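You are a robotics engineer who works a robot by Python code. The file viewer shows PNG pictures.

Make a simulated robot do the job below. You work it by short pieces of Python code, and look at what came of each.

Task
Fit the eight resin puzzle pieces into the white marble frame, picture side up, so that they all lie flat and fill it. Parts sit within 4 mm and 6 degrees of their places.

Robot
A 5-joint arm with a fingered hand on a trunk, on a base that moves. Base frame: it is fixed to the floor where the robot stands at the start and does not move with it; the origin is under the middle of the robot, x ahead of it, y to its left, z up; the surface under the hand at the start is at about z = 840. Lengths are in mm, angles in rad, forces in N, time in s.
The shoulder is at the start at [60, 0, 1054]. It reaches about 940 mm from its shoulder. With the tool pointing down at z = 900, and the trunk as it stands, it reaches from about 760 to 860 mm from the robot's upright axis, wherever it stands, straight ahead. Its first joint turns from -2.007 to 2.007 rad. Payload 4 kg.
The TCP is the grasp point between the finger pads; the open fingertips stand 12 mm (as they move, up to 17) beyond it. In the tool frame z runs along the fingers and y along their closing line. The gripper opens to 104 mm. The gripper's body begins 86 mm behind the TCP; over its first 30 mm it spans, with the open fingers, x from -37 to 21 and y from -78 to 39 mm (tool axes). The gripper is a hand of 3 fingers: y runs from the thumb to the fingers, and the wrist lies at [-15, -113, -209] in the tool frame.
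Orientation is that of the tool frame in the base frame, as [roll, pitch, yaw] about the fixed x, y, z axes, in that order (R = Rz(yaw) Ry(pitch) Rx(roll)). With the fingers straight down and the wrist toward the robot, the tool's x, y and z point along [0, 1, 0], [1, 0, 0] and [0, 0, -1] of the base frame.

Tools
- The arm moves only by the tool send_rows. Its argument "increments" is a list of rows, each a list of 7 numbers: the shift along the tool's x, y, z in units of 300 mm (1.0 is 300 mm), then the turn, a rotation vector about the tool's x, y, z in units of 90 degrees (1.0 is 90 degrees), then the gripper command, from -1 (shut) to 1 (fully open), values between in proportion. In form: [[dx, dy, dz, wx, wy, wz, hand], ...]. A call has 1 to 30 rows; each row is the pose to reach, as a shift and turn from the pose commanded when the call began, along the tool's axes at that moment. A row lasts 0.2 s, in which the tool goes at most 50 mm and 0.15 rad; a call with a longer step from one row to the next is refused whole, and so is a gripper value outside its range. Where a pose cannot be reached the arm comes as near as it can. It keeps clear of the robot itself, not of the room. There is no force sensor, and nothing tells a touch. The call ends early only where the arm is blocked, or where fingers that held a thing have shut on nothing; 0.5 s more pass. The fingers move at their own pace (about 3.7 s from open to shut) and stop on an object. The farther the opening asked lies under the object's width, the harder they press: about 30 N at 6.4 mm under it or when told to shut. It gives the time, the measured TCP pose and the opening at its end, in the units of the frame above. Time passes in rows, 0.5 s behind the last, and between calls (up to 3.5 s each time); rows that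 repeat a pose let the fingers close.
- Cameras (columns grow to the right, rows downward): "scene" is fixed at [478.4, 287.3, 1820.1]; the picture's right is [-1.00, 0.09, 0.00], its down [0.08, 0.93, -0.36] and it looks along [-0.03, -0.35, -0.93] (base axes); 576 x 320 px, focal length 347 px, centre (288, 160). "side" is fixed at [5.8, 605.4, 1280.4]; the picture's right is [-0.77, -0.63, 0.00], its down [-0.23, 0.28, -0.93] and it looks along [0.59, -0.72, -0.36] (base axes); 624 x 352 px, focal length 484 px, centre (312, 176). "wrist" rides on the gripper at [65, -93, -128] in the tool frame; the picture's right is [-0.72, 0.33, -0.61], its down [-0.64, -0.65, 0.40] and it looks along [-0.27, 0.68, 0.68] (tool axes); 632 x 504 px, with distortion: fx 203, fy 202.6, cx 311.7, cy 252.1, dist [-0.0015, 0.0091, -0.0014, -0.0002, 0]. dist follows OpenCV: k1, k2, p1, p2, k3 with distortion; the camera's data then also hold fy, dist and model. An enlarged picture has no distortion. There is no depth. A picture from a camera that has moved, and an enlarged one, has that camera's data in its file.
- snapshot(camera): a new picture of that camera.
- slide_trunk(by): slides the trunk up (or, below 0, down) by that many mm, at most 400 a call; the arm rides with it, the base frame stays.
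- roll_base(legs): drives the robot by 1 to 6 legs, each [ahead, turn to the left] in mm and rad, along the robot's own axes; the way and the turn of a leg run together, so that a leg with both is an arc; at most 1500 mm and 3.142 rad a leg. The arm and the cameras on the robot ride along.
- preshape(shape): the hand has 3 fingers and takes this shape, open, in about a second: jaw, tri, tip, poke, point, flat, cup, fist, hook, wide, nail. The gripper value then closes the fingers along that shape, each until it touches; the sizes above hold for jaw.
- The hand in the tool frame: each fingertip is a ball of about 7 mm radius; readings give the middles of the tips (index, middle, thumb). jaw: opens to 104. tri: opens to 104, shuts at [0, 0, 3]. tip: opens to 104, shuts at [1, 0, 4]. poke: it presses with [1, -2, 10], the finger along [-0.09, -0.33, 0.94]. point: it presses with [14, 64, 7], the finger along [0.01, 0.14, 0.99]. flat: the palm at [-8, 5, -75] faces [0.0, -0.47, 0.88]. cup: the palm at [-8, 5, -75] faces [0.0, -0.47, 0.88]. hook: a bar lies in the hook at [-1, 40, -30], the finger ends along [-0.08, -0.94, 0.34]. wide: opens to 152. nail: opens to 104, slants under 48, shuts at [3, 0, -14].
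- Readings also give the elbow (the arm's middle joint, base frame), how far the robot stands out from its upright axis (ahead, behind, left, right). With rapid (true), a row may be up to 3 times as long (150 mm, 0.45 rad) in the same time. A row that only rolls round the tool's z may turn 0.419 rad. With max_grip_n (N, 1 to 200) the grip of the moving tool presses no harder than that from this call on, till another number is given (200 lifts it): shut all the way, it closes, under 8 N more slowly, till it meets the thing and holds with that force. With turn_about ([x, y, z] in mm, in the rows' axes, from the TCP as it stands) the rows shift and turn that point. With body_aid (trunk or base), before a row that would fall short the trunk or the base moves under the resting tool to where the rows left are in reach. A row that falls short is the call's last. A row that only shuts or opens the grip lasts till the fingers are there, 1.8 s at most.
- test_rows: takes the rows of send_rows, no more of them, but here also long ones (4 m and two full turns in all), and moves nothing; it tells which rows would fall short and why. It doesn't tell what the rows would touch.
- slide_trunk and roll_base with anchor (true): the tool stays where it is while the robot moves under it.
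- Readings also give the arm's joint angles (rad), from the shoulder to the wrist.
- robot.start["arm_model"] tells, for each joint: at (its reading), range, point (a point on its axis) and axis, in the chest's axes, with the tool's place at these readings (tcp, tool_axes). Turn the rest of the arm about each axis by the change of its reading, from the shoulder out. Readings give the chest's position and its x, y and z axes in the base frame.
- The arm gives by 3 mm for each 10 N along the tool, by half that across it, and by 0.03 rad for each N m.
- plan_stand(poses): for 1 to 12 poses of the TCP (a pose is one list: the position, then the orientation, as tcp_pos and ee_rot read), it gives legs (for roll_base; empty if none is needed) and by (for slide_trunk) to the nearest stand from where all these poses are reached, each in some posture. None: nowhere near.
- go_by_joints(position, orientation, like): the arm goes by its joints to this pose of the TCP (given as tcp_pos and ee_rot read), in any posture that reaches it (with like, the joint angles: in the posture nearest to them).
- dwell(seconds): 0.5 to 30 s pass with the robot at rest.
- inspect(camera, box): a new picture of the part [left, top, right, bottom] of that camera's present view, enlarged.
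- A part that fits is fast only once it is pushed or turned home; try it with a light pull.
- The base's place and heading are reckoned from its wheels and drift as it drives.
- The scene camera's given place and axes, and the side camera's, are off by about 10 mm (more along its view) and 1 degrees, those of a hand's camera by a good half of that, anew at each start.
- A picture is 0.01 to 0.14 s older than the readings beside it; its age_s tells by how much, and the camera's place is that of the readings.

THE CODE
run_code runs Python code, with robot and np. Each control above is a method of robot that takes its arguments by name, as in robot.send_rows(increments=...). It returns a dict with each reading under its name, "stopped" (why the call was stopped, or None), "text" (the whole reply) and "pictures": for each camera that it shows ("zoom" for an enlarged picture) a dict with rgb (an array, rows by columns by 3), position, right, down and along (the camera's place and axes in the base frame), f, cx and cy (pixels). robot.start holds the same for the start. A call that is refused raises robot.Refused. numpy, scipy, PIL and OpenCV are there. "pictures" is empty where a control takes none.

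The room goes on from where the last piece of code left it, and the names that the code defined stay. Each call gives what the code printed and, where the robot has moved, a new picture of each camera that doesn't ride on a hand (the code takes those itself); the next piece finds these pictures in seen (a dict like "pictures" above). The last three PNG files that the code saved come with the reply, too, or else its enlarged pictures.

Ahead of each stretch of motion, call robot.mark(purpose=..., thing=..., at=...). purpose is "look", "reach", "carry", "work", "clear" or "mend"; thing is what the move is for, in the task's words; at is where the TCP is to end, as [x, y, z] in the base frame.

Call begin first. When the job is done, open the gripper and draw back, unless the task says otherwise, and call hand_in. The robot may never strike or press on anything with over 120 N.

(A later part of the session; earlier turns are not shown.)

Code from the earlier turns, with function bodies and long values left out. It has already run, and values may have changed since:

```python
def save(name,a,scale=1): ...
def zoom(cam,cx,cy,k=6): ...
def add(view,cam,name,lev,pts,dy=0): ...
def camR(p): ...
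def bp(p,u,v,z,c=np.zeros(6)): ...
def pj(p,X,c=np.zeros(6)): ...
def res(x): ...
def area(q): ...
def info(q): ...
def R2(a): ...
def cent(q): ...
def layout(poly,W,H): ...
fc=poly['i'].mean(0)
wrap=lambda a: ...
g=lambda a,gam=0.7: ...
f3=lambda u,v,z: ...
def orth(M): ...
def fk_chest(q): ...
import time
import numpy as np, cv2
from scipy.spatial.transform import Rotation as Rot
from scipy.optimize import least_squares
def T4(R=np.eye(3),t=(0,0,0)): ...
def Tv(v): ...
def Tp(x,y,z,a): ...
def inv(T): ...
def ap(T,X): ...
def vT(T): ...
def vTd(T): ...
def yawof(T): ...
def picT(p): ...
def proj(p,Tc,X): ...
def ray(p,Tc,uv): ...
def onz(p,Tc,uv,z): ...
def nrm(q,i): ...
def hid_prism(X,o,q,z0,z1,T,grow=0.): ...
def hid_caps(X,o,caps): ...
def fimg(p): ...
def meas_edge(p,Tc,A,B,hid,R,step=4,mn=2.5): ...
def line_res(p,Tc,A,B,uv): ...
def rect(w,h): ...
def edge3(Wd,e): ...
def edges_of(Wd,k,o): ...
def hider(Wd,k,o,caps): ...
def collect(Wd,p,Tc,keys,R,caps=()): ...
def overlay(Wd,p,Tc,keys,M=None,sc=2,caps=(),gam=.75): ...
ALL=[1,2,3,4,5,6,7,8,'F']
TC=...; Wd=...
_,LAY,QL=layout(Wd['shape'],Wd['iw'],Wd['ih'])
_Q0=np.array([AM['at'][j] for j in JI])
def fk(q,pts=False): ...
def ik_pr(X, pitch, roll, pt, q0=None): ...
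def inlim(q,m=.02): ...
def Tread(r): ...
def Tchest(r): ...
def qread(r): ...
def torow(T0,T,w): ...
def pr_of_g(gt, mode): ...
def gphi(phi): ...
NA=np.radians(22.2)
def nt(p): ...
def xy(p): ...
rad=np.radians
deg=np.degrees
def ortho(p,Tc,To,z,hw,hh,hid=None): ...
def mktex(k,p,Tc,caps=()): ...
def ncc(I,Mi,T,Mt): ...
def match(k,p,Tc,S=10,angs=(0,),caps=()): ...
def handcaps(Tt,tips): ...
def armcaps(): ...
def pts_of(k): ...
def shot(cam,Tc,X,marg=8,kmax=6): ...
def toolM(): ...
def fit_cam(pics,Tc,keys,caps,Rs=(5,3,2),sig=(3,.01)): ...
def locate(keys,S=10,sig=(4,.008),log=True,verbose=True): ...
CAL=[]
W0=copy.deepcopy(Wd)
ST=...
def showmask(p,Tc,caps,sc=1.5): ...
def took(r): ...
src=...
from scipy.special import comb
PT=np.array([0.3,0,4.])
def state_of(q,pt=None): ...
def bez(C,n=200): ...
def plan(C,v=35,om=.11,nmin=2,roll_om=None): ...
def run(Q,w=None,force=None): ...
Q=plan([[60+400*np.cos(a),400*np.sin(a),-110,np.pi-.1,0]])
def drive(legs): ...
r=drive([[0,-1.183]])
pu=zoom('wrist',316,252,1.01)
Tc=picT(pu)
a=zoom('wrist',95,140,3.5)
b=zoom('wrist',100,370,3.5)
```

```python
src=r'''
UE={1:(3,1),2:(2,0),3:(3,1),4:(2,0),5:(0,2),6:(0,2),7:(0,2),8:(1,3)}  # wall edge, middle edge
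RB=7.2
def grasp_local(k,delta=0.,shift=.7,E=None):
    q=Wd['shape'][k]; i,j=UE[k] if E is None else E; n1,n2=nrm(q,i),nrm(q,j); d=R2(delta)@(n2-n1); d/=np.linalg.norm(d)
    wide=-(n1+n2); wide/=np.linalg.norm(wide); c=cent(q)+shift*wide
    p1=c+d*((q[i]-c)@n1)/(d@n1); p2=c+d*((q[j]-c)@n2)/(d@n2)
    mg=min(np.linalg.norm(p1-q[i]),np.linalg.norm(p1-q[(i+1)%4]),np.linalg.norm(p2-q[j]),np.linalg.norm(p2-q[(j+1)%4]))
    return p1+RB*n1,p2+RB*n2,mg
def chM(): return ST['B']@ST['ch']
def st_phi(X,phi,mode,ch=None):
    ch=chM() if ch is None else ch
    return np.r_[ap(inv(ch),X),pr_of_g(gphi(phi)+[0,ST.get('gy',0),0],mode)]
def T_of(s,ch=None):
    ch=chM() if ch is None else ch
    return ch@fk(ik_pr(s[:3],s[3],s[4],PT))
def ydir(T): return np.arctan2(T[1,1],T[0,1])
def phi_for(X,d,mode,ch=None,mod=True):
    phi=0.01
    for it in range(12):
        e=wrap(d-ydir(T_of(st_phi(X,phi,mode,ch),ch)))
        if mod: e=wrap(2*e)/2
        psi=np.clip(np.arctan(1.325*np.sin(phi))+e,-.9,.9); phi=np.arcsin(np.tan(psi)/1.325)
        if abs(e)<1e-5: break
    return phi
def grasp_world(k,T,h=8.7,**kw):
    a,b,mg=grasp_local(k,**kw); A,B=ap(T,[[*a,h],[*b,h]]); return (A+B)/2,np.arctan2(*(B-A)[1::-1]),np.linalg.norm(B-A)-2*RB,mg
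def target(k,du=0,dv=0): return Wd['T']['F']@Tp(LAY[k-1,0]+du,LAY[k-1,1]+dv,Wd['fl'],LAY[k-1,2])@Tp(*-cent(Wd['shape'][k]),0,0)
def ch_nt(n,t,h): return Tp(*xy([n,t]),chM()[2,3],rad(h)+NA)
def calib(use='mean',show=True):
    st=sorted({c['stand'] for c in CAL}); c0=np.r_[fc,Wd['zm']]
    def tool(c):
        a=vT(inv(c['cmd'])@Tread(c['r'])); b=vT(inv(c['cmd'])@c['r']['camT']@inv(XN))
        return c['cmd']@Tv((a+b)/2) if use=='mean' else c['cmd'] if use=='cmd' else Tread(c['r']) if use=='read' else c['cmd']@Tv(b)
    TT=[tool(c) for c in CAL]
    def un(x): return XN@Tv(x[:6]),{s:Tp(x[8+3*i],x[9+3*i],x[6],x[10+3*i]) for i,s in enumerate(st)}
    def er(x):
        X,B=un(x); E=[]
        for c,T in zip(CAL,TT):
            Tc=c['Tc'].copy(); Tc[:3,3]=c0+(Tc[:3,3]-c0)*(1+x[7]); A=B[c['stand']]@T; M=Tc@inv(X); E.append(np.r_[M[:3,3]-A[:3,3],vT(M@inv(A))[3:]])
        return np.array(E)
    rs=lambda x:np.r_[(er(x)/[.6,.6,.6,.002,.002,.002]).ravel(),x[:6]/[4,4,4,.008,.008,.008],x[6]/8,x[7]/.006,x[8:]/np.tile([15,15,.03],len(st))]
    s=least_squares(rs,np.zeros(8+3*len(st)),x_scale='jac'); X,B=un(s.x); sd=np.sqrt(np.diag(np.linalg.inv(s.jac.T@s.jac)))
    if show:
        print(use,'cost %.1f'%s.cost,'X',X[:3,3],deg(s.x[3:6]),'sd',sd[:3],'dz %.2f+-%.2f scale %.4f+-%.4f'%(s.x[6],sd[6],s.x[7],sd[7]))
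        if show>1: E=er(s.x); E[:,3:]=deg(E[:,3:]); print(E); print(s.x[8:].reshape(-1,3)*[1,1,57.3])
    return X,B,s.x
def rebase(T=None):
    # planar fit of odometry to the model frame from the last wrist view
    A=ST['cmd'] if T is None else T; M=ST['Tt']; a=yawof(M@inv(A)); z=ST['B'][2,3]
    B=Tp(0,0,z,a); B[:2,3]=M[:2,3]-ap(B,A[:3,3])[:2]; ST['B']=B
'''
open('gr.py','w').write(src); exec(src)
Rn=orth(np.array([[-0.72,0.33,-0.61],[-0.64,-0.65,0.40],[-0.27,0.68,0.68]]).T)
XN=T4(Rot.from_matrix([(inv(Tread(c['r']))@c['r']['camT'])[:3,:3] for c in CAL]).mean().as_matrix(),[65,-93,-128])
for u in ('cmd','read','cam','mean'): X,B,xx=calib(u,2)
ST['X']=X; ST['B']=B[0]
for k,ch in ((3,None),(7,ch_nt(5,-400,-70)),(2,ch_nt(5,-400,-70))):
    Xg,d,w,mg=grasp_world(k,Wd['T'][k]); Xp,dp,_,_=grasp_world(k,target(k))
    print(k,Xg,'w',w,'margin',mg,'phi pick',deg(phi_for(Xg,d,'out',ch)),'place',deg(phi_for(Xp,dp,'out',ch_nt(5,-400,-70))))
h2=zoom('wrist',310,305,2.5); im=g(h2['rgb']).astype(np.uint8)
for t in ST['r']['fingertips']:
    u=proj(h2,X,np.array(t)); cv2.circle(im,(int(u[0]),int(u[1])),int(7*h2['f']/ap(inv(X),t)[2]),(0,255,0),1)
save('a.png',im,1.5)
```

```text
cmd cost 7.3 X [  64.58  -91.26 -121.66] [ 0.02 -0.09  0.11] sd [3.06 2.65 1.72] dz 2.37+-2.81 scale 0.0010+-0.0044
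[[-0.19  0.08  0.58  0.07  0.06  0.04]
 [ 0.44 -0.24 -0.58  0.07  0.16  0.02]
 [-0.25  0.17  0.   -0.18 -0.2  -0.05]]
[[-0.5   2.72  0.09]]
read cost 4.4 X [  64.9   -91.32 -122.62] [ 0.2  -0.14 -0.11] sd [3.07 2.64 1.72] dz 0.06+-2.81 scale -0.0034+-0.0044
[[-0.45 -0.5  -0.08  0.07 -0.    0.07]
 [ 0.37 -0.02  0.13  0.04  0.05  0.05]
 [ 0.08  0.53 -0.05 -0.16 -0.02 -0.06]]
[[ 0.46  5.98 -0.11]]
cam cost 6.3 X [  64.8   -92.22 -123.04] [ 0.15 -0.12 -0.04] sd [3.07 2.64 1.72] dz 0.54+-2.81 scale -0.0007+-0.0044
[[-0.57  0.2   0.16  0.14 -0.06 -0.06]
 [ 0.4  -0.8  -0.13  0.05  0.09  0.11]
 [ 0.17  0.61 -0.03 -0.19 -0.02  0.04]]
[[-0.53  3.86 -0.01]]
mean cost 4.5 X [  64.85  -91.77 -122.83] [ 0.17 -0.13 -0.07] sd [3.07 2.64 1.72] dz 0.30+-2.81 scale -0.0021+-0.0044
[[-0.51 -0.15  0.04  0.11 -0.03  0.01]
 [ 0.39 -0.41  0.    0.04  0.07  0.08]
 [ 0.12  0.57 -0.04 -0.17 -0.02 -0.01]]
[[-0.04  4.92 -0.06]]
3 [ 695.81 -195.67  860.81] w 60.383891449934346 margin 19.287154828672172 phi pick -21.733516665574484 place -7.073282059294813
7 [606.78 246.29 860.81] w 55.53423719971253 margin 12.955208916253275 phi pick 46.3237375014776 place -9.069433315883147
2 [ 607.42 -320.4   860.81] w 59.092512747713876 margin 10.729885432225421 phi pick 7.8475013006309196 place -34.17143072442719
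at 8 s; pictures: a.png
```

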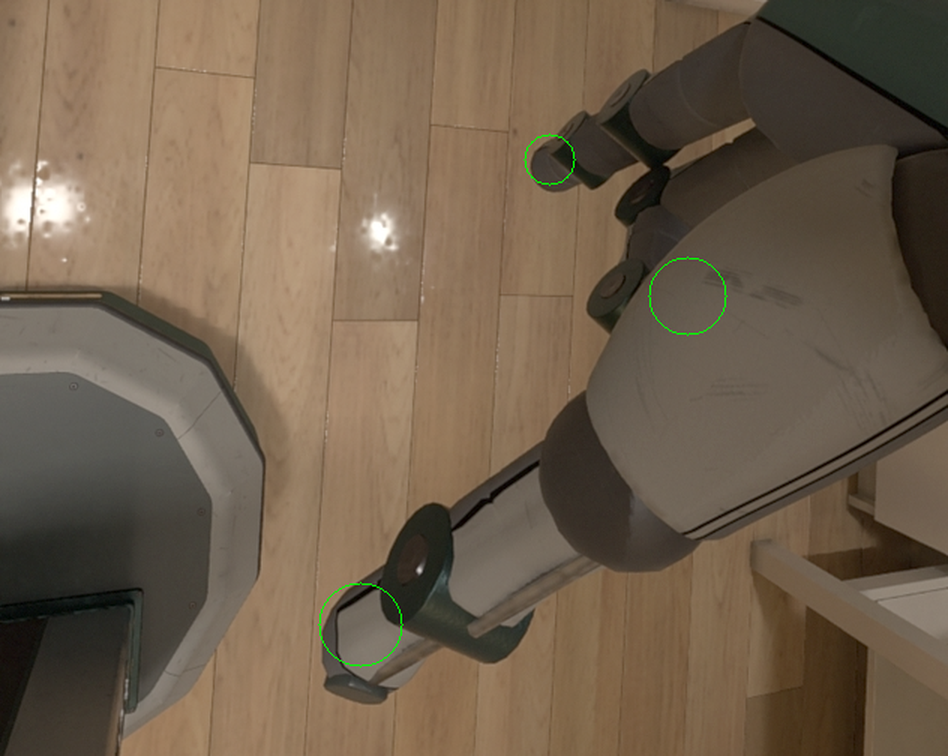

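```python
UP=np.array([0,0,1.,0,0])
def mark(p,thing,Q): robot.mark(purpose=p,thing=thing,at=[float(a) for a in (ST['ch']@fk(Q[-1]))[:3,3].round(1)])
k=3
Xg,d,w,mg=grasp_world(k,Wd['T'][k]); phi=phi_for(Xg,d,'out'); sg=st_phi(Xg,phi,'out')
Q=plan([[560,30,-110,(sg[3]+3.04)/2,sg[4]/2],sg+UP*150,sg+UP*30],v=44)
mark('reach','resin puzzle piece (first corner)',Q)
run(Q,np.linspace(104,76,len(Q)))
ST['far']=400; locate(ALL,S=16,sig=(8,.015))
for u in ('cmd','read','cam','mean'): X,B,xx=calib(u,1+(u=='mean'))
def look3(Xc,keys=ALL,half=45,name='a.png',ov=True,kw=4.2):
    box=Xc+np.array([[a,b,c] for a in(-1,1) for b in (-1,1) for c in (-.2,.2)])*half*.3
    out=np.zeros((672,1256,3),np.uint8); P={}
    for cam,Tc,(y,x) in (('wrist',toolM()@ST['X'],(0,0)),('side',TC['side'],(0,632)),('scene',TC['scene'],(352,632))):
        p=shot(cam,Tc,box,kmax=kw if cam=='wrist' else 6); P[cam]=p; h,w=p['rgb'].shape[:2]; out[y:y+h,x:x+w]=g(p['rgb'],.75)
    out=cv2.resize(out,None,fx=1.5,fy=1.5,interpolation=cv2.INTER_CUBIC)
    if ov:
      for cam,Tc,(y,x) in (('wrist',toolM()@ST['X'],(0,0)),('side',TC['side'],(0,948)),('scene',TC['scene'],(528,948))):
        im=overlay(Wd,P[cam],Tc,keys,sc=1.5,caps=handcaps(toolM(),ST['r']['fingertips']) if cam=='wrist' else armcaps())
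        for t in ap(toolM(),np.array(ST['r']['fingertips'])[[0,2]]):
            u=proj(P[cam],Tc,t)*1.5; cv2.circle(im,(int(u[0]),int(u[1])),int(1.5*7*P[cam]['f']/ap(inv(Tc),t)[2]),(255,255,0),1)
        out[y:y+im.shape[0],x:x+im.shape[1]]=im
    save(name,out); return P
ST['X']=X; ST['B']=B[1]; ST['Tt']=ST['Tc']@inv(X)
PP=look3(Xg+[0,0,20])
```

```text
t 13.5 stopped None tcp [693.1, -202.8, 891.1] w 78.7 tips [[-0.1, 45.4, 4.4], [-8.8, -4.3, -47.7], [-0.2, -45.4, 3.0]]
  rows 23 read-cmd [-1.8  -1.62 -3.02] dq [ 0.14 -0.08  0.46 -0.37 -0.23] chest z 1154.2
 m 1 -0.14 -1.0 14.0; m 2 0.37 -7.0 -1.5; m 3 0.99 -2.5 -5.0; m 4 0.71 -1.0 -3.0;
 loc res 0.28 n 482 tool diff [1.39 6.39 3.7 ] [ 0.03 -0.    0.58]
cmd cost 10.1 X [  64.91  -91.45 -121.62] [ 0.11 -0.08 -0.02] sd [1.79 1.79 1.7 ] dz 2.25+-2.48 scale 0.0008+-0.0041
read cost 6.5 X [  70.87  -90.7  -121.42] [ 0.19 -0.15 -0.1 ] sd [1.79 1.79 1.71] dz 2.70+-2.48 scale 0.0001+-0.0041
cam cost 7.8 X [  67.76  -92.08 -122.46] [ 0.22 -0.12 -0.1 ] sd [1.79 1.79 1.71] dz 1.66+-2.48 scale 0.0008+-0.0041
mean cost 5.8 X [  69.31  -91.39 -121.94] [ 0.21 -0.14 -0.1 ] sd [1.79 1.79 1.71] dz 2.18+-2.48 scale 0.0005+-0.0041
[[-0.47 -0.11 -0.23  0.12 -0.02  0.  ]
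 [ 0.43 -0.37 -0.01  0.05  0.08  0.07]
 [ 0.03  0.48 -0.05 -0.18  0.   -0.01]
 [-0.01  0.    0.3  -0.03 -0.04  0.  ]]
[[-2.94  1.3  -0.1 ]
 [-4.05  0.68  0.51]]
at 14 s; pictures: scene, side, a.png
```

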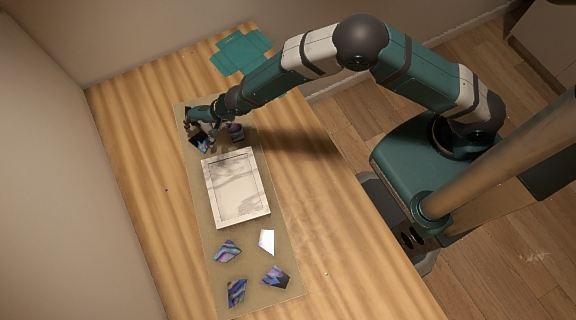

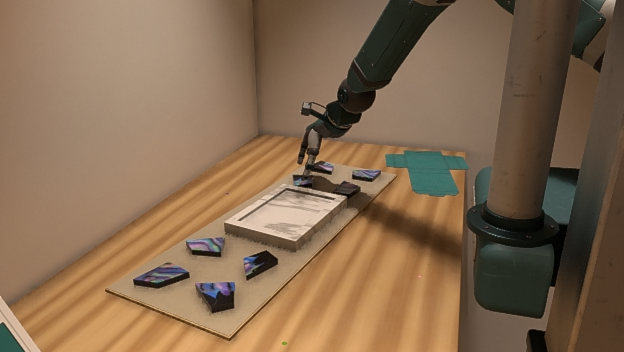

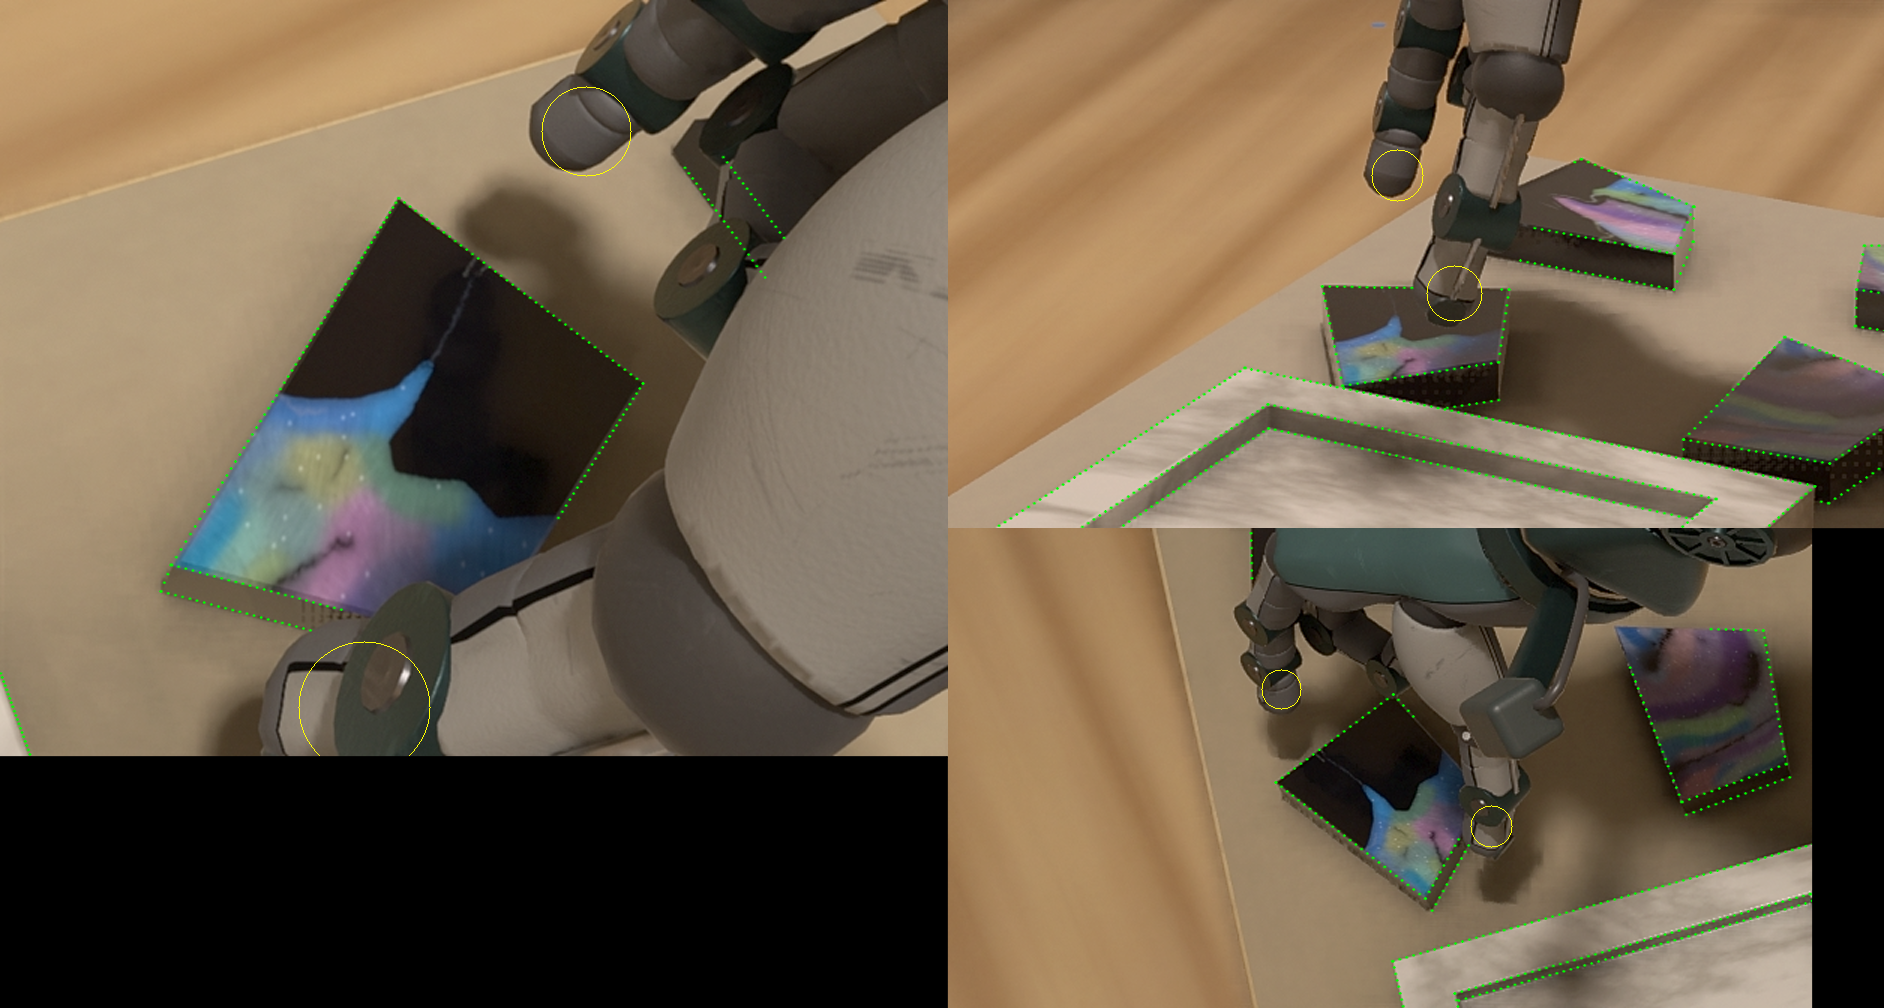

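```python
old=ST['Tc'].copy(); locate([3,4,'F'],S=8); print('drift',ST['Tc'][:3,3]-old[:3,3])
print(robot.snapshot(camera='wrist')['pictures']['wrist']['position'],ST['r']['camT'][:3,3])
def tipviews(C=None,Rr=(7,7),name='a.png'):
    rows=[];info=[]
    tips=ap(toolM(),np.array(ST['r']['fingertips'])[[0,2]])
    for n,t in enumerate(tips):
        row=[]
        for cam,Tc in (('wrist',toolM()@ST['X']),('side',TC['side']),('scene',TC['scene'])):
            p=shot(cam,Tc,t+np.array([[-9,-9,-9],[9,9,9],[9,-9,0],[-9,9,0]]))
            z=t-Tc[:3,3]; D=np.linalg.norm(z); z/=D; x=np.cross(z,[0,0,1]); x/=np.linalg.norm(x); Tv_=T4(np.c_[x,np.cross(z,x),z],Tc[:3,3])
            pv=dict(f=D*10,cx=250,cy=250); u,v=np.meshgrid(np.arange(500)+.5,np.arange(500)+.5)
            m=(proj(p,Tc,Tc[:3,3]+100*ray(pv,Tv_,np.stack([u,v],-1)))-.5).astype(np.float32)
            im=g(cv2.remap(p['rgb'],m[...,0],m[...,1],cv2.INTER_CUBIC),.6).astype(np.uint8)
            c=proj(pv,Tv_,t if C is None else C[n])
            for a in np.arange(0,6.28,.15): cv2.circle(im,(int(c[0]+10*Rr[n]*np.cos(a)),int(c[1]+10*Rr[n]*np.sin(a))),1,(255,255,0),-1)
            row.append(im); info.append((pv,Tv_))
        rows.append(np.hstack(row))
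    save(name,np.vstack(rows)); return info
TI=tipviews()
```

```text
m 3 0.97 -0.5 0.0; m 4 0.74 0.0 0.5;
 loc res 0.21 n 513 tool diff [0.11 0.52 0.98] [ 0.09  0.02 -0.02]
drift [-0.01 -0.12  0.08]
[ 632.2 -130.7 1035.6] [ 632.2 -130.7 1035.6]
at 14 s; pictures: a.png
```

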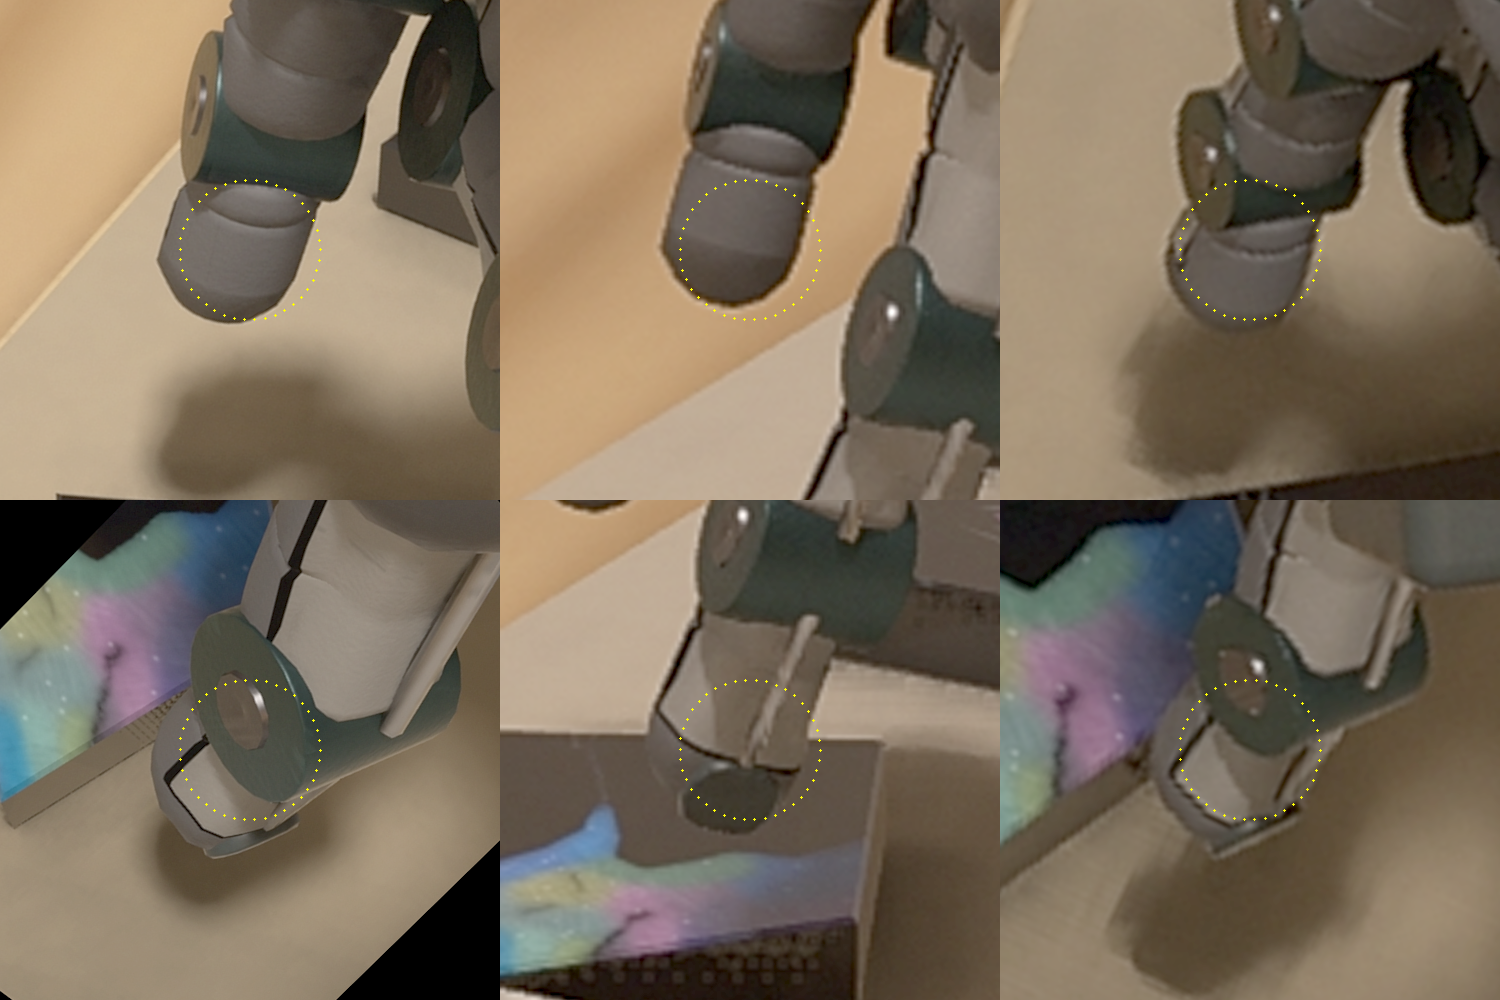

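```python
def tri(info,uv):
    f=lambda X:np.concatenate([(proj(p,T,X)-u)/10 for (p,T),u in zip(info,uv)])
    s=least_squares(f,toolM()[:3,3]); return s.x,s.fun
Ci,e1=tri(TI[:3],[(229,255),(232,241),(241,266)]); Ct,e2=tri(TI[3:],[(233,268),(228,243),(234,262)])
print(Ci,e1,Ct,e2); L=ap(inv(toolM()),[Ci,Ct]); print(L,ST['r']['fingertips'])
off=(L-np.array(ST['r']['fingertips'])[[0,2]]).mean(0); print(off,ST['X'][:3,3]-off)
TI=tipviews([Ci,Ct],(6.7,8.0))
```

```text
[ 726.03 -220.5   892.18] [ 0.2   0.06 -0.04 -0.06 -0.17  0.03] [ 657.6  -162.4   892.82] [-0.07 -0.2   0.01 -0.04  0.08  0.22]
[[  2.68  42.98   3.36]
 [  2.61 -46.78   2.53]] [[-0.1, 45.4, 4.4], [-8.8, -4.3, -47.7], [-0.2, -45.4, 3.0]]
[ 2.8  -1.9  -0.76] [  66.52  -89.49 -121.18]
at 14 s; pictures: a.png
```

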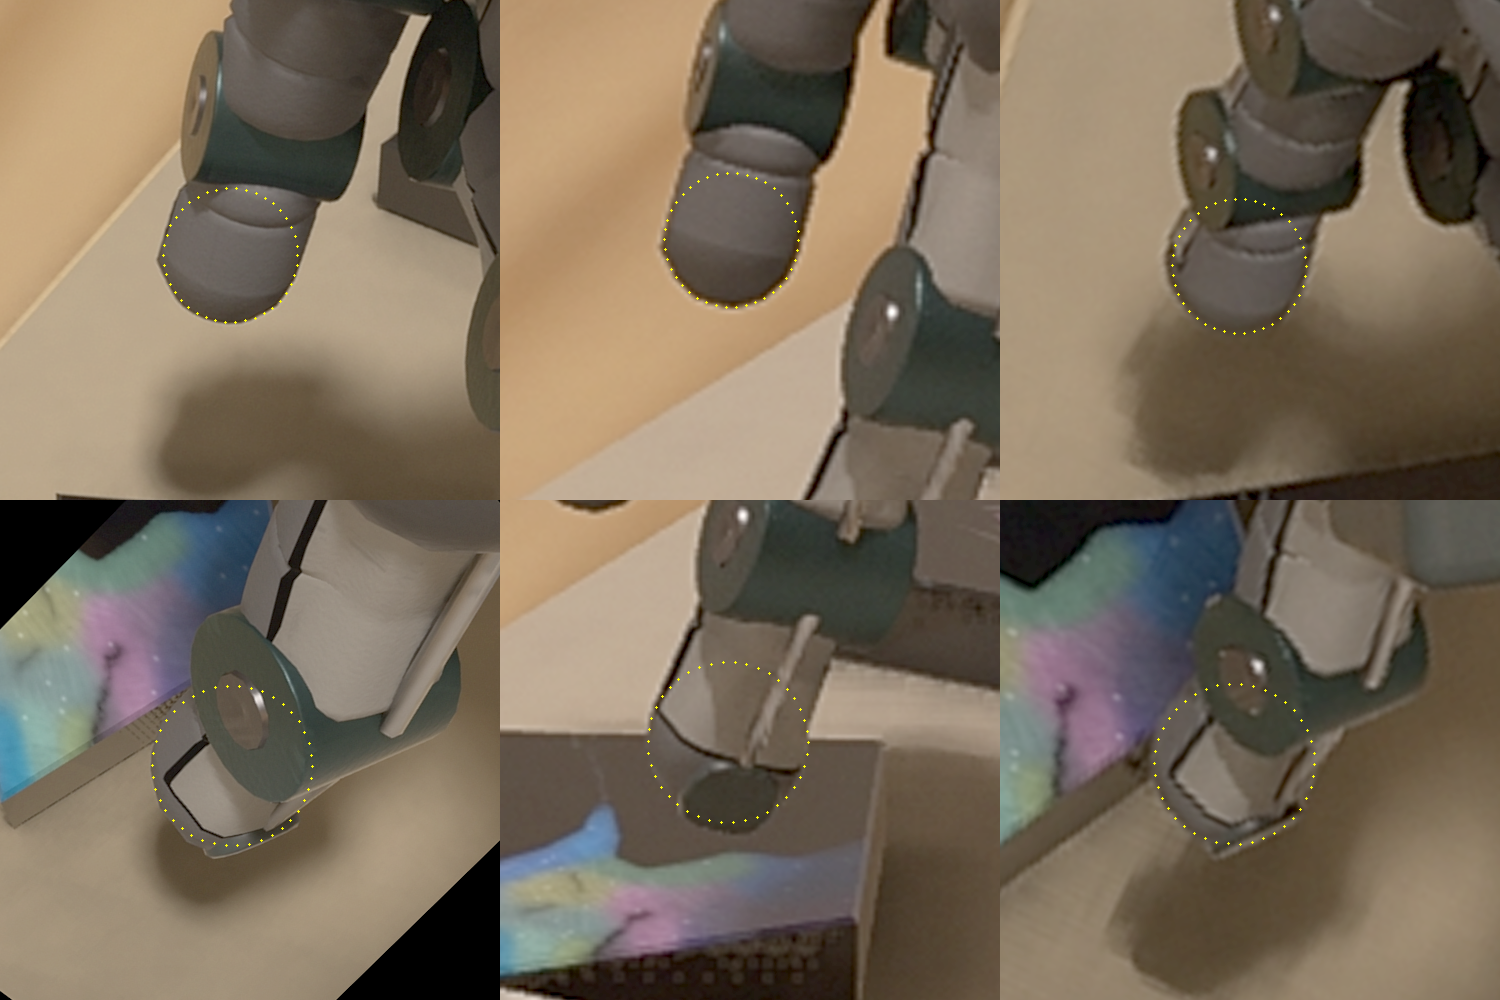

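```python
ST['X'][:3,3]-=off; ST['Tt']=ST['Tc']@inv(ST['X'])
PT=np.array([-.1,.65,3.7]); RB=7.35
def rebase():
    A=ST['cmd']; M=ST['Tt']; B=Tp(0,0,0,yawof(M@inv(A))); B[:3,3]=ap(M,PT)-ap(B@A,PT); ST['B']=B
s=open('loc.py').read().replace("ST['B']@Tread(ST['r'])","ST['B']@ST['cmd']").replace("def took(r):","def _took(r):")
s=s.replace("mid=f*.6+kn*.4+[0,7,0];","mid=f*.6+kn*.4+[0,7,0] if f[2]>-20 else A([-11,16,-30.]);").replace("ST['B']@Tchest(ST['r'])","ST['B']@ST['ch']")
open('loc.py','w').write(s); exec(s)
rebase()
Xg,d,w,mg=grasp_world(3,Wd['T'][3],h=9.8); phi=phi_for(Xg,d,'out'); sg=st_phi(Xg,phi,'out'); print(deg(phi),w)
Q=plan([sg+UP*15,sg],v=9)
mark('reach','resin puzzle piece (first corner)',Q)
run(Q,np.linspace(76,69,len(Q)))
locate([3,4,'F'],S=8); print('pinch err',ap(toolM(),PT)-Xg,'dir err',deg(wrap(2*(ydir(toolM())-d))/2))
TI=tipviews(Rr=(6.7,8))
```

```text
-22.10782839384392 60.37693162034036
t 15.2 stopped None tcp [698.4, -206.0, 862.0] w 69.9 tips [[-0.9, 41.5, 3.3], [-8.8, -4.3, -47.7], [0.2, -43.6, 3.2]]
  rows 6 read-cmd [ 0.11 -0.92 -1.51] dq [ 0.06  0.1   0.11 -0.03 -0.5 ] chest z 1154.2
 m 3 0.97 -0.5 -0.5; m 4 0.76 -1.0 0.5;
 loc res 0.19 n 483 tool diff [ 0.83  0.48 -0.13] [-0.17  0.15  0.3 ]
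pinch err [ 0.82  0.48 -0.14] dir err 0.29910302800961525
at 15 s; pictures: scene, side, a.png
```

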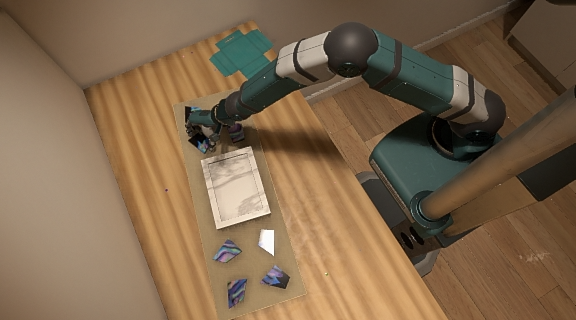

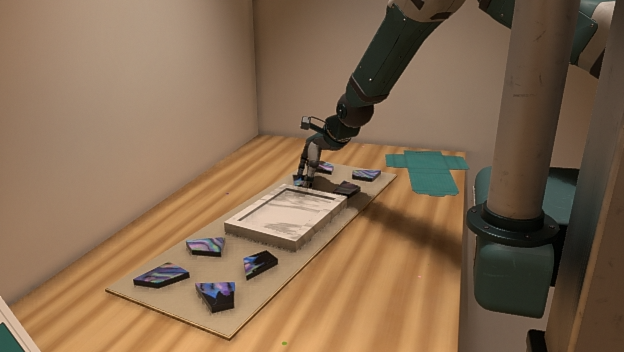

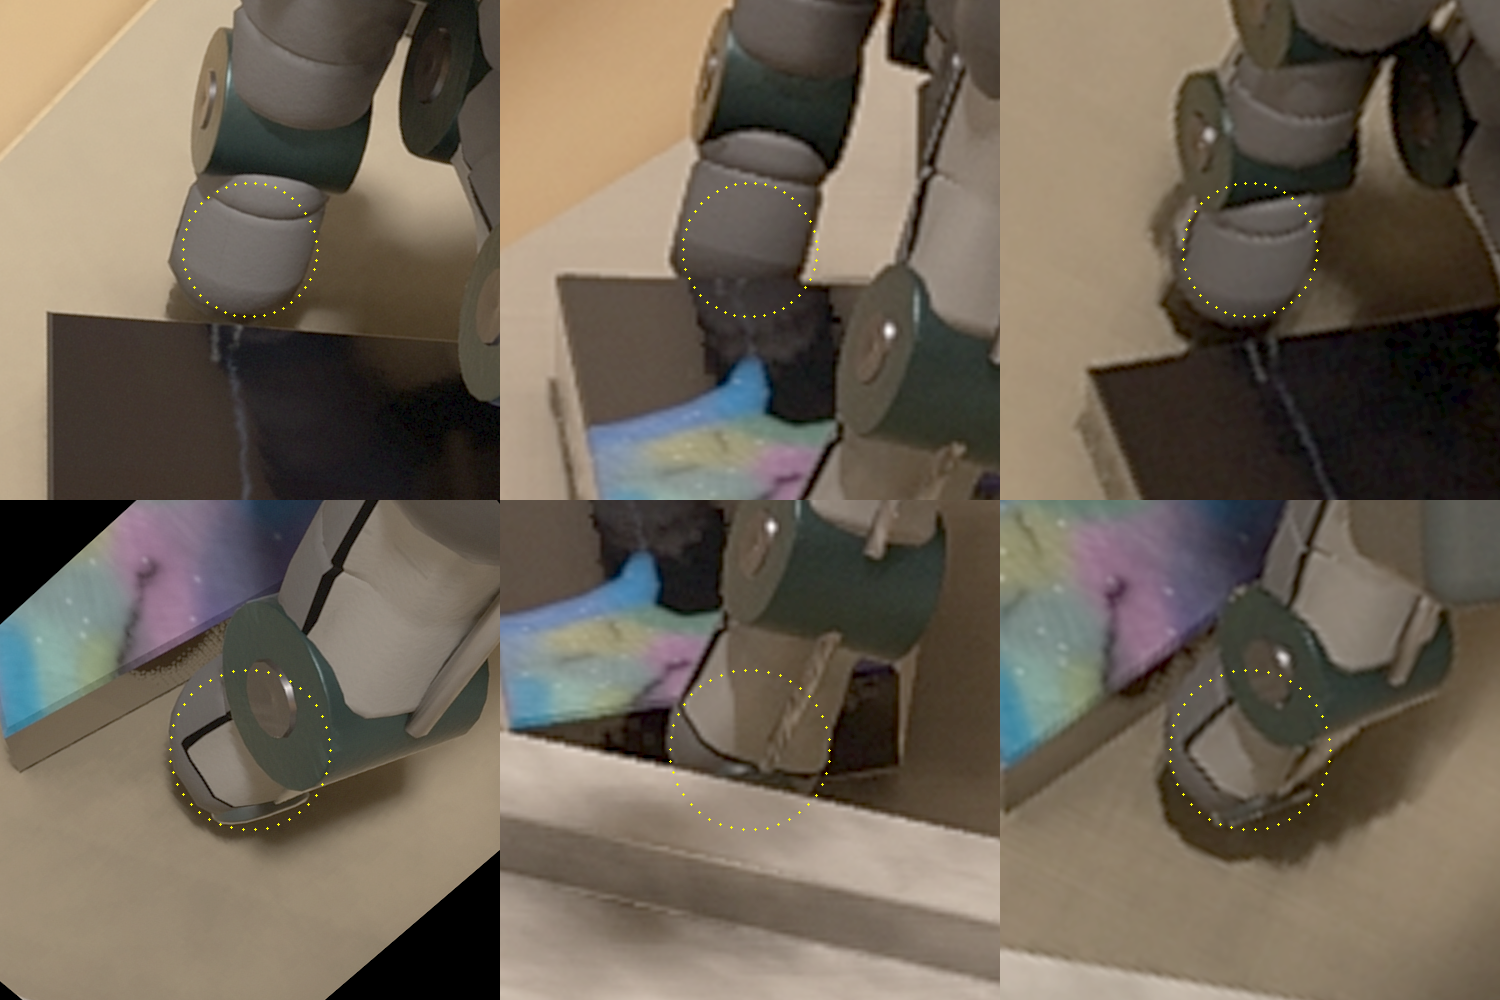

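```python
src=r'''
def views_of(k,cams_=('wrist','scene','side')):
    V=[]; ac=armcaps()
    for cam in cams_:
        Tc=ST['Tc'] if cam=='wrist' else TC[cam]; p=shot(cam,Tc,pts_of(k),marg=10)
        if p is not None: V.append((cam,p,Tc,handcaps(toolM(),ST['r']['fingertips']) if cam=='wrist' else ac))
    return V
def fit_piece(k,planar=False,S=6,A=6,Rs=(8,4,2.5),cams_=('wrist','scene','side'),V=None,z=None,verbose=True,do_match=True):
    if z is not None: Wd['T'][k]=Tp(*Wd['T'][k][:2,3],z,yawof(Wd['T'][k]))
    V=views_of(k,cams_) if V is None else V; T0=Wd['T'][k].copy(); c=0
    if do_match:
        cam,p,Tc,caps=V[0]; c,dx,dy,a=match(k,p,Tc,S,np.arange(-A,A+.1,1),caps); Wd['T'][k]=T0@Tp(dx,dy,0,rad(a))
    for R in Rs:
        T1=Wd['T'][k].copy(); MM=[]
        for cam,p,Tc,caps in V:
            px=p['f']/np.linalg.norm(Tc[:3,3]-T1[:3,3]); MM.append((p,Tc,collect(Wd,p,Tc,[k],max(2,R*min(1,px/5)),caps)))
        D=(lambda x:Tp(x[0],x[1],0,x[2]/30)) if planar else (lambda x:Tv(x/[1,1,1,30,30,30]))
        def rs(x):
            Wd['T'][k]=T1@D(x); return np.concatenate([line_res(p,Tc,*edge3(Wd,e),uv)*w for p,Tc,M in MM for e,uv,w in M]+[x*.1])
        s=least_squares(rs,np.zeros(3 if planar else 6),loss='cauchy',f_scale=R/5); Wd['T'][k]=T1@D(s.x)
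    T=Wd['T'][k]; ST['V']=V
    if k==ST.get('held'): ST['G']=inv(toolM())@T
    if verbose:
        q=[(v[0],sum(len(m[1]) for m in M),round(float(np.median(np.concatenate([abs(line_res(p,Tc,*edge3(Wd,e),uv)) for e,uv,w in M]))),2)) for v,(p,Tc,M) in zip(V,MM) if M]
        print(' piece',k,'ncc %.2f'%c,q,'moved',T[:3,3]-T0[:3,3],deg(yawof(T@inv(T0))).round(2),'h %.2f'%(T[2,3]-Wd['zm']),'tilt',tilt(T))
    return T
def tilt(T):
    # about the closing line, and across it
    y=toolM()[:3,1].copy(); y[2]=0; y/=np.linalg.norm(y); w=np.cross([0,0,1],T[:3,2]); return deg(np.array([w@y,w@np.cross(y,[0,0,-1])]))
def showV(V=None,name='a.png',keys=ALL,ov=True):
    out=np.zeros((1008,1884,3),np.uint8)
    for cam,p,Tc,caps in (ST['V'] if V is None else V):
        y,x={'wrist':(0,0),'side':(0,948),'scene':(528,948)}[cam]; im=overlay(Wd,p,Tc,keys if ov else [],sc=1.5,caps=caps); out[y:y+im.shape[0],x:x+im.shape[1]]=im
    save(name,out)
def grip(w,force=None,n=1): return run([ST['q']]*n,w,force)
'''
open('fp.py','w').write(src); exec(src)
robot.mark(purpose='reach',thing='resin puzzle piece (first corner)',at=ST['r']['tcp_pos'])
r=grip(0,3); print(r['text'])
rebase() if ST['Tt'] is not None else None
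ST['held']=3; ST['G']=inv(toolM())@Wd['T'][3]
locate([2,4,'F'],S=8); fit_piece(3); print('pinch in piece',ap(inv(ST['G']),PT), 'piece shift',vTd(inv(W0['T'][3])@Wd['T'][3])); showV()
```

```text
t 16.5 stopped None tcp [698.3, -206.1, 862.0] w 58.7 tips [[-0.1, 36.1, 4.0], [-9.2, -4.3, -50.9], [0.5, -37.6, 2.7]]
  rows 1 read-cmd [ 0.01 -1.02 -1.51] dq [ 0.06  0.1   0.11 -0.03 -0.5 ] chest z 1154.2
t: 16.5
tcp_pos: [698.3, -206.1, 862.0]
ee_rot: [3.14, -0.379, 0.849]
gripper_width: 58.7
shape: tip
fingertips: [[-0.1, 36.1, 4.0], [-9.2, -4.3, -50.9], [0.5, -37.6, 2.7]]
joint angles: [-0.906, 0.986, 0.0, 1.508, 0.0, -0.087, 0.585]
elbow: [314.1, -133.7, 1310.7]
joints allow a turn about the tool's z of: [0.0, 0.0]
trunk travel left (down, up): [-667.0, 323.0]
robot x, y, heading: [0.1, 1.8, -1.174]
stands out: [521.0, 286.0, 590.0, 326.0]
chest position: [0.2, 0.7, 1154.2]
chest axes: [[0.3879, -0.9217, 0.0], [0.9217, 0.3879, -0.0002], [0.0002, 0.0001, 1.0]]
 m 2 -1.0 -8.0 -8.0; m 4 0.76 -1.0 0.5;
 loc res 0.07 n 249 tool diff [ 0.55 -0.57 -1.37] [-0.45  0.25  0.13]
 piece 3 ncc 0.98 [('wrist', 180, 0.07), ('scene', 57, 0.36), ('side', 29, 0.53)] moved [ 0.31 -1.05 -1.44] -0.11 h -2.83 tilt [-0.33 -1.27]
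pinch in piece [-1.01  0.5  11.27] piece shift [ 0.81 -1.72 -2.83 -1.08 -0.75  0.01]
at 16 s; pictures: scene, side, a.png
```

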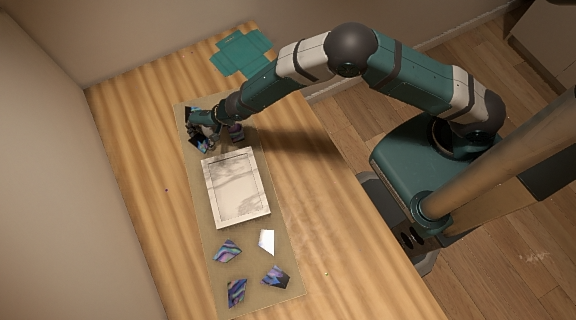

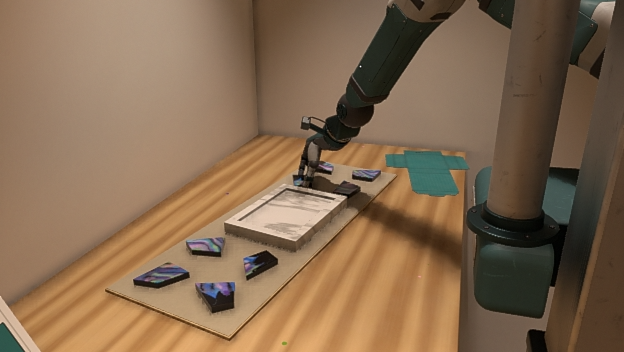

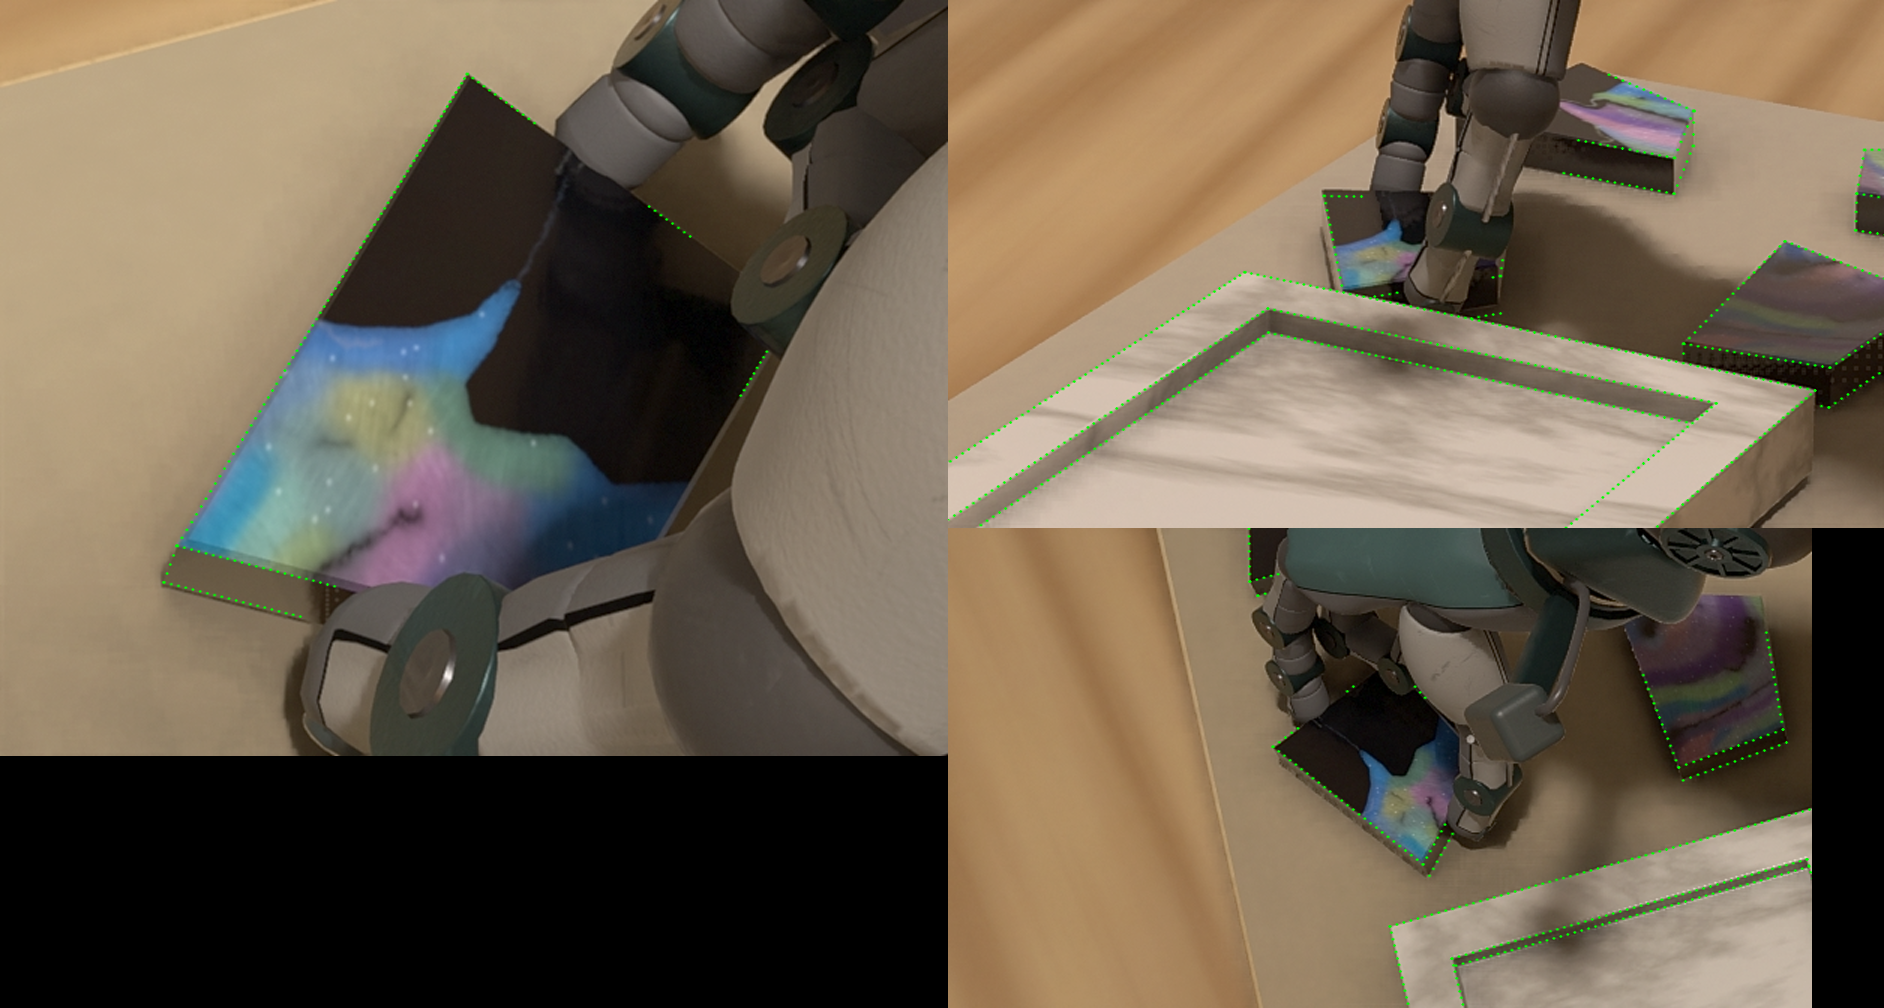

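```python
src=r'''
def joint(free={},fixed=None,S=6,A=4,Rs=(1.6,.8,.45),sigp=1.0,sigr=.2,tiles=True,reb=True,coarse=None,verbose=True,cams_=('wrist','scene','side')):
    # free: {piece: 6 or 3 dof}; everything else is taken as known
    fixed=[k for k in ALL if k not in free] if fixed is None else fixed
    Tt0=toolM().copy(); Tt=Tt0.copy(); X=ST['X']; tips=ST['r']['fingertips']; h=ST.get('held')
    if h: Wd['T'][h]=Tt@ST['G']
    T00={k:Wd['T'][k].copy() for k in free}; ST['Tc']=Tt@X; ST['Tt']=Tt
    if coarse:
        D=[]
        for k in coarse:
            p=shot('wrist',Tt@X,pts_of(k),marg=18)
            if p is None: continue
            c,dx,dy,_=match(k,p,Tt@X,max(S,16),caps=handcaps(Tt,tips)); print(' m',k,round(c,2),dx,dy,end=';')
            if c>.6: D.append((c,Wd['T'][k][:3,:3]@[dx,dy,0]))
        Tt[:3,3]-=max(D,key=lambda a:a[0])[1]; Tt0=Tt.copy(); ST['Tc']=Tt@X
        if h: Wd['T'][h]=Tt@ST['G']
    V=[]; VV={}
    for k in free:
        v=views_of(k,cams_); VV[k]=v
        if S:
            cam,p,Tc,caps=v[0]; c,dx,dy,a=match(k,p,Tc,S,np.arange(-A,A+.1,1),caps); print(' m',k,cam,round(c,2),dx,dy,a,end=';')
            if c>.5: Wd['T'][k]=Wd['T'][k]@Tp(dx,dy,0,rad(a))
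        V+=[(cam,p,[k]) for cam,p,_,_ in v]
    if tiles and 'wrist' in cams_: V+=[('wrist',zoom('wrist',a,b,3),fixed) for a in (106,305) for b in (92,252,412)]
    ks=list(free); ix=np.cumsum([6]+[free[k] for k in ks])
    for R in Rs:
        ST['Tt']=Tt; ac=armcaps(); hc=handcaps(Tt,tips); E=[]
        for cam,p,keys in V:
            Tc=Tt@X if cam=='wrist' else TC[cam]
            for k in keys:
                D=np.linalg.norm(Tc[:3,3]-Wd['T'][k][:3,3])
                if cam=='wrist' and D>480: continue
                px=p['f']/D
                for e,uv,w in collect(Wd,p,Tc,[k],max(1.8,R*px),hc if cam=='wrist' else ac):
                    if len(w)>=4: E.append((cam,p,e,uv,w/np.sqrt((len(w)+8)/2)/(.06*px+.15),max(.35,R*px/4)))
        T1={k:Wd['T'][k].copy() for k in ks}
        def st(x):
            for k,i in zip(ks,ix): Wd['T'][k]=T1[k]@(Tv(x[i:i+6]/[1,1,1,30,30,30]) if free[k]==6 else Tp(x[i],x[i+1],0,x[i+2]/30))
            return Tt@Tv(x[:6]/[1,1,1,150,150,150])
        def raw(x):
            T=st(x); Tc=T@X; return [line_res(p,Tc if cam=='wrist' else TC[cam],*edge3(Wd,e),uv) for cam,p,e,uv,w,c in E],T
        x=np.zeros(ix[-1])
        for it in range(5):
            r0,_=raw(x); W=np.concatenate([e[4]/np.sqrt(1+(r/e[5]/(3 if it==0 else 1))**2)**(1 if it<3 else 2) for r,e in zip(r0,E)])
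            def f(x):
                r,T=raw(x); d=np.r_[T[:3,3]-Tt0[:3,3],vT(T@inv(Tt0))[3:]]
                return np.r_[np.concatenate(r)*W,d/np.r_[[sigp]*3,rad(np.broadcast_to(sigr,3))],x[6:]*.3]
            f0=f(x); J=np.array([(f(x+1e-4*d)-f0)/1e-4 for d in np.eye(len(x))]).T; x=x-np.linalg.solve(J.T@J,J.T@f0)
        r0,Tt=raw(x)
    sd=np.sqrt(np.diag(np.linalg.inv(J.T@J))); Tp_=ST['B']@ST['cmd']
    ST['Tt']=Tt; ST['Tc']=Tt@X; ST['E']=(E,r0)
    if h: ST['G']=inv(Tt)@Wd['T'][h]
    if verbose:
        print('\n hand err',ap(Tt,PT)-ap(Tp_,PT),vTd(Tt@inv(Tp_))[3:],'sd',sd[:3],{c:(sum(len(r) for r,e in zip(r0,E) if e[0]==c),round(float(np.median(np.concatenate([[0]]+[abs(r) for r,e in zip(r0,E) if e[0]==c]))),2)) for c in cams_})
        for k,i in zip(ks,ix):
            T=Wd['T'][k]; print(' piece',k,'vs expected',T[:3,3]-T00[k][:3,3],deg(yawof(T@inv(T00[k]))).round(2),'h %.2f'%(T[2,3]-Wd['zm']),'tilt',tilt(T),'sd',sd[i:i+free[k]])
        if h: print(' pinch in piece',ap(inv(ST['G']),PT),'phi in hand',deg(np.arctan2(-ST['G'][0,2],-ST['G'][2,2])).round(2))
    if ks: ST['V']=[(cam,p,ST['Tc'] if cam=='wrist' else Tc,hc if cam=='wrist' else ac) for cam,p,Tc,_ in VV[ks[0]]]
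    if reb: rebase()
'''
open('jt.py','w').write(src); exec(src)
ST['Tt']=CAL[-2]['Tc']@inv(ST['X']); ST['G']=inv(ST['Tt'])@W0['T'][3]
t0=time.time(); joint({3:6}); print(time.time()-t0); print(vTd(inv(W0['T'][3])@Wd['T'][3])); showV()
```

```text
m 3 wrist 0.98 0.0 0.5 0.0;
 hand err [ 0.73  0.1  -0.02] [-0.11  0.1   0.03] sd [0.08 0.07 0.14] {'wrist': (1083, 0.32), 'scene': (53, 0.33), 'side': (39, 0.08)}
 piece 3 vs expected [ 0.58 -0.3  -0.29] 0.28 h -0.29 tilt [ 0.87 -0.33] sd [0.11 0.13 0.15 0.18 0.17 0.07]
 pinch in piece [-0.59  0.07 10.07] phi in hand -21.09
10.139436960220337
[ 0.58 -0.3  -0.29  0.44 -0.82  0.28]
at 16 s; pictures: a.png
```

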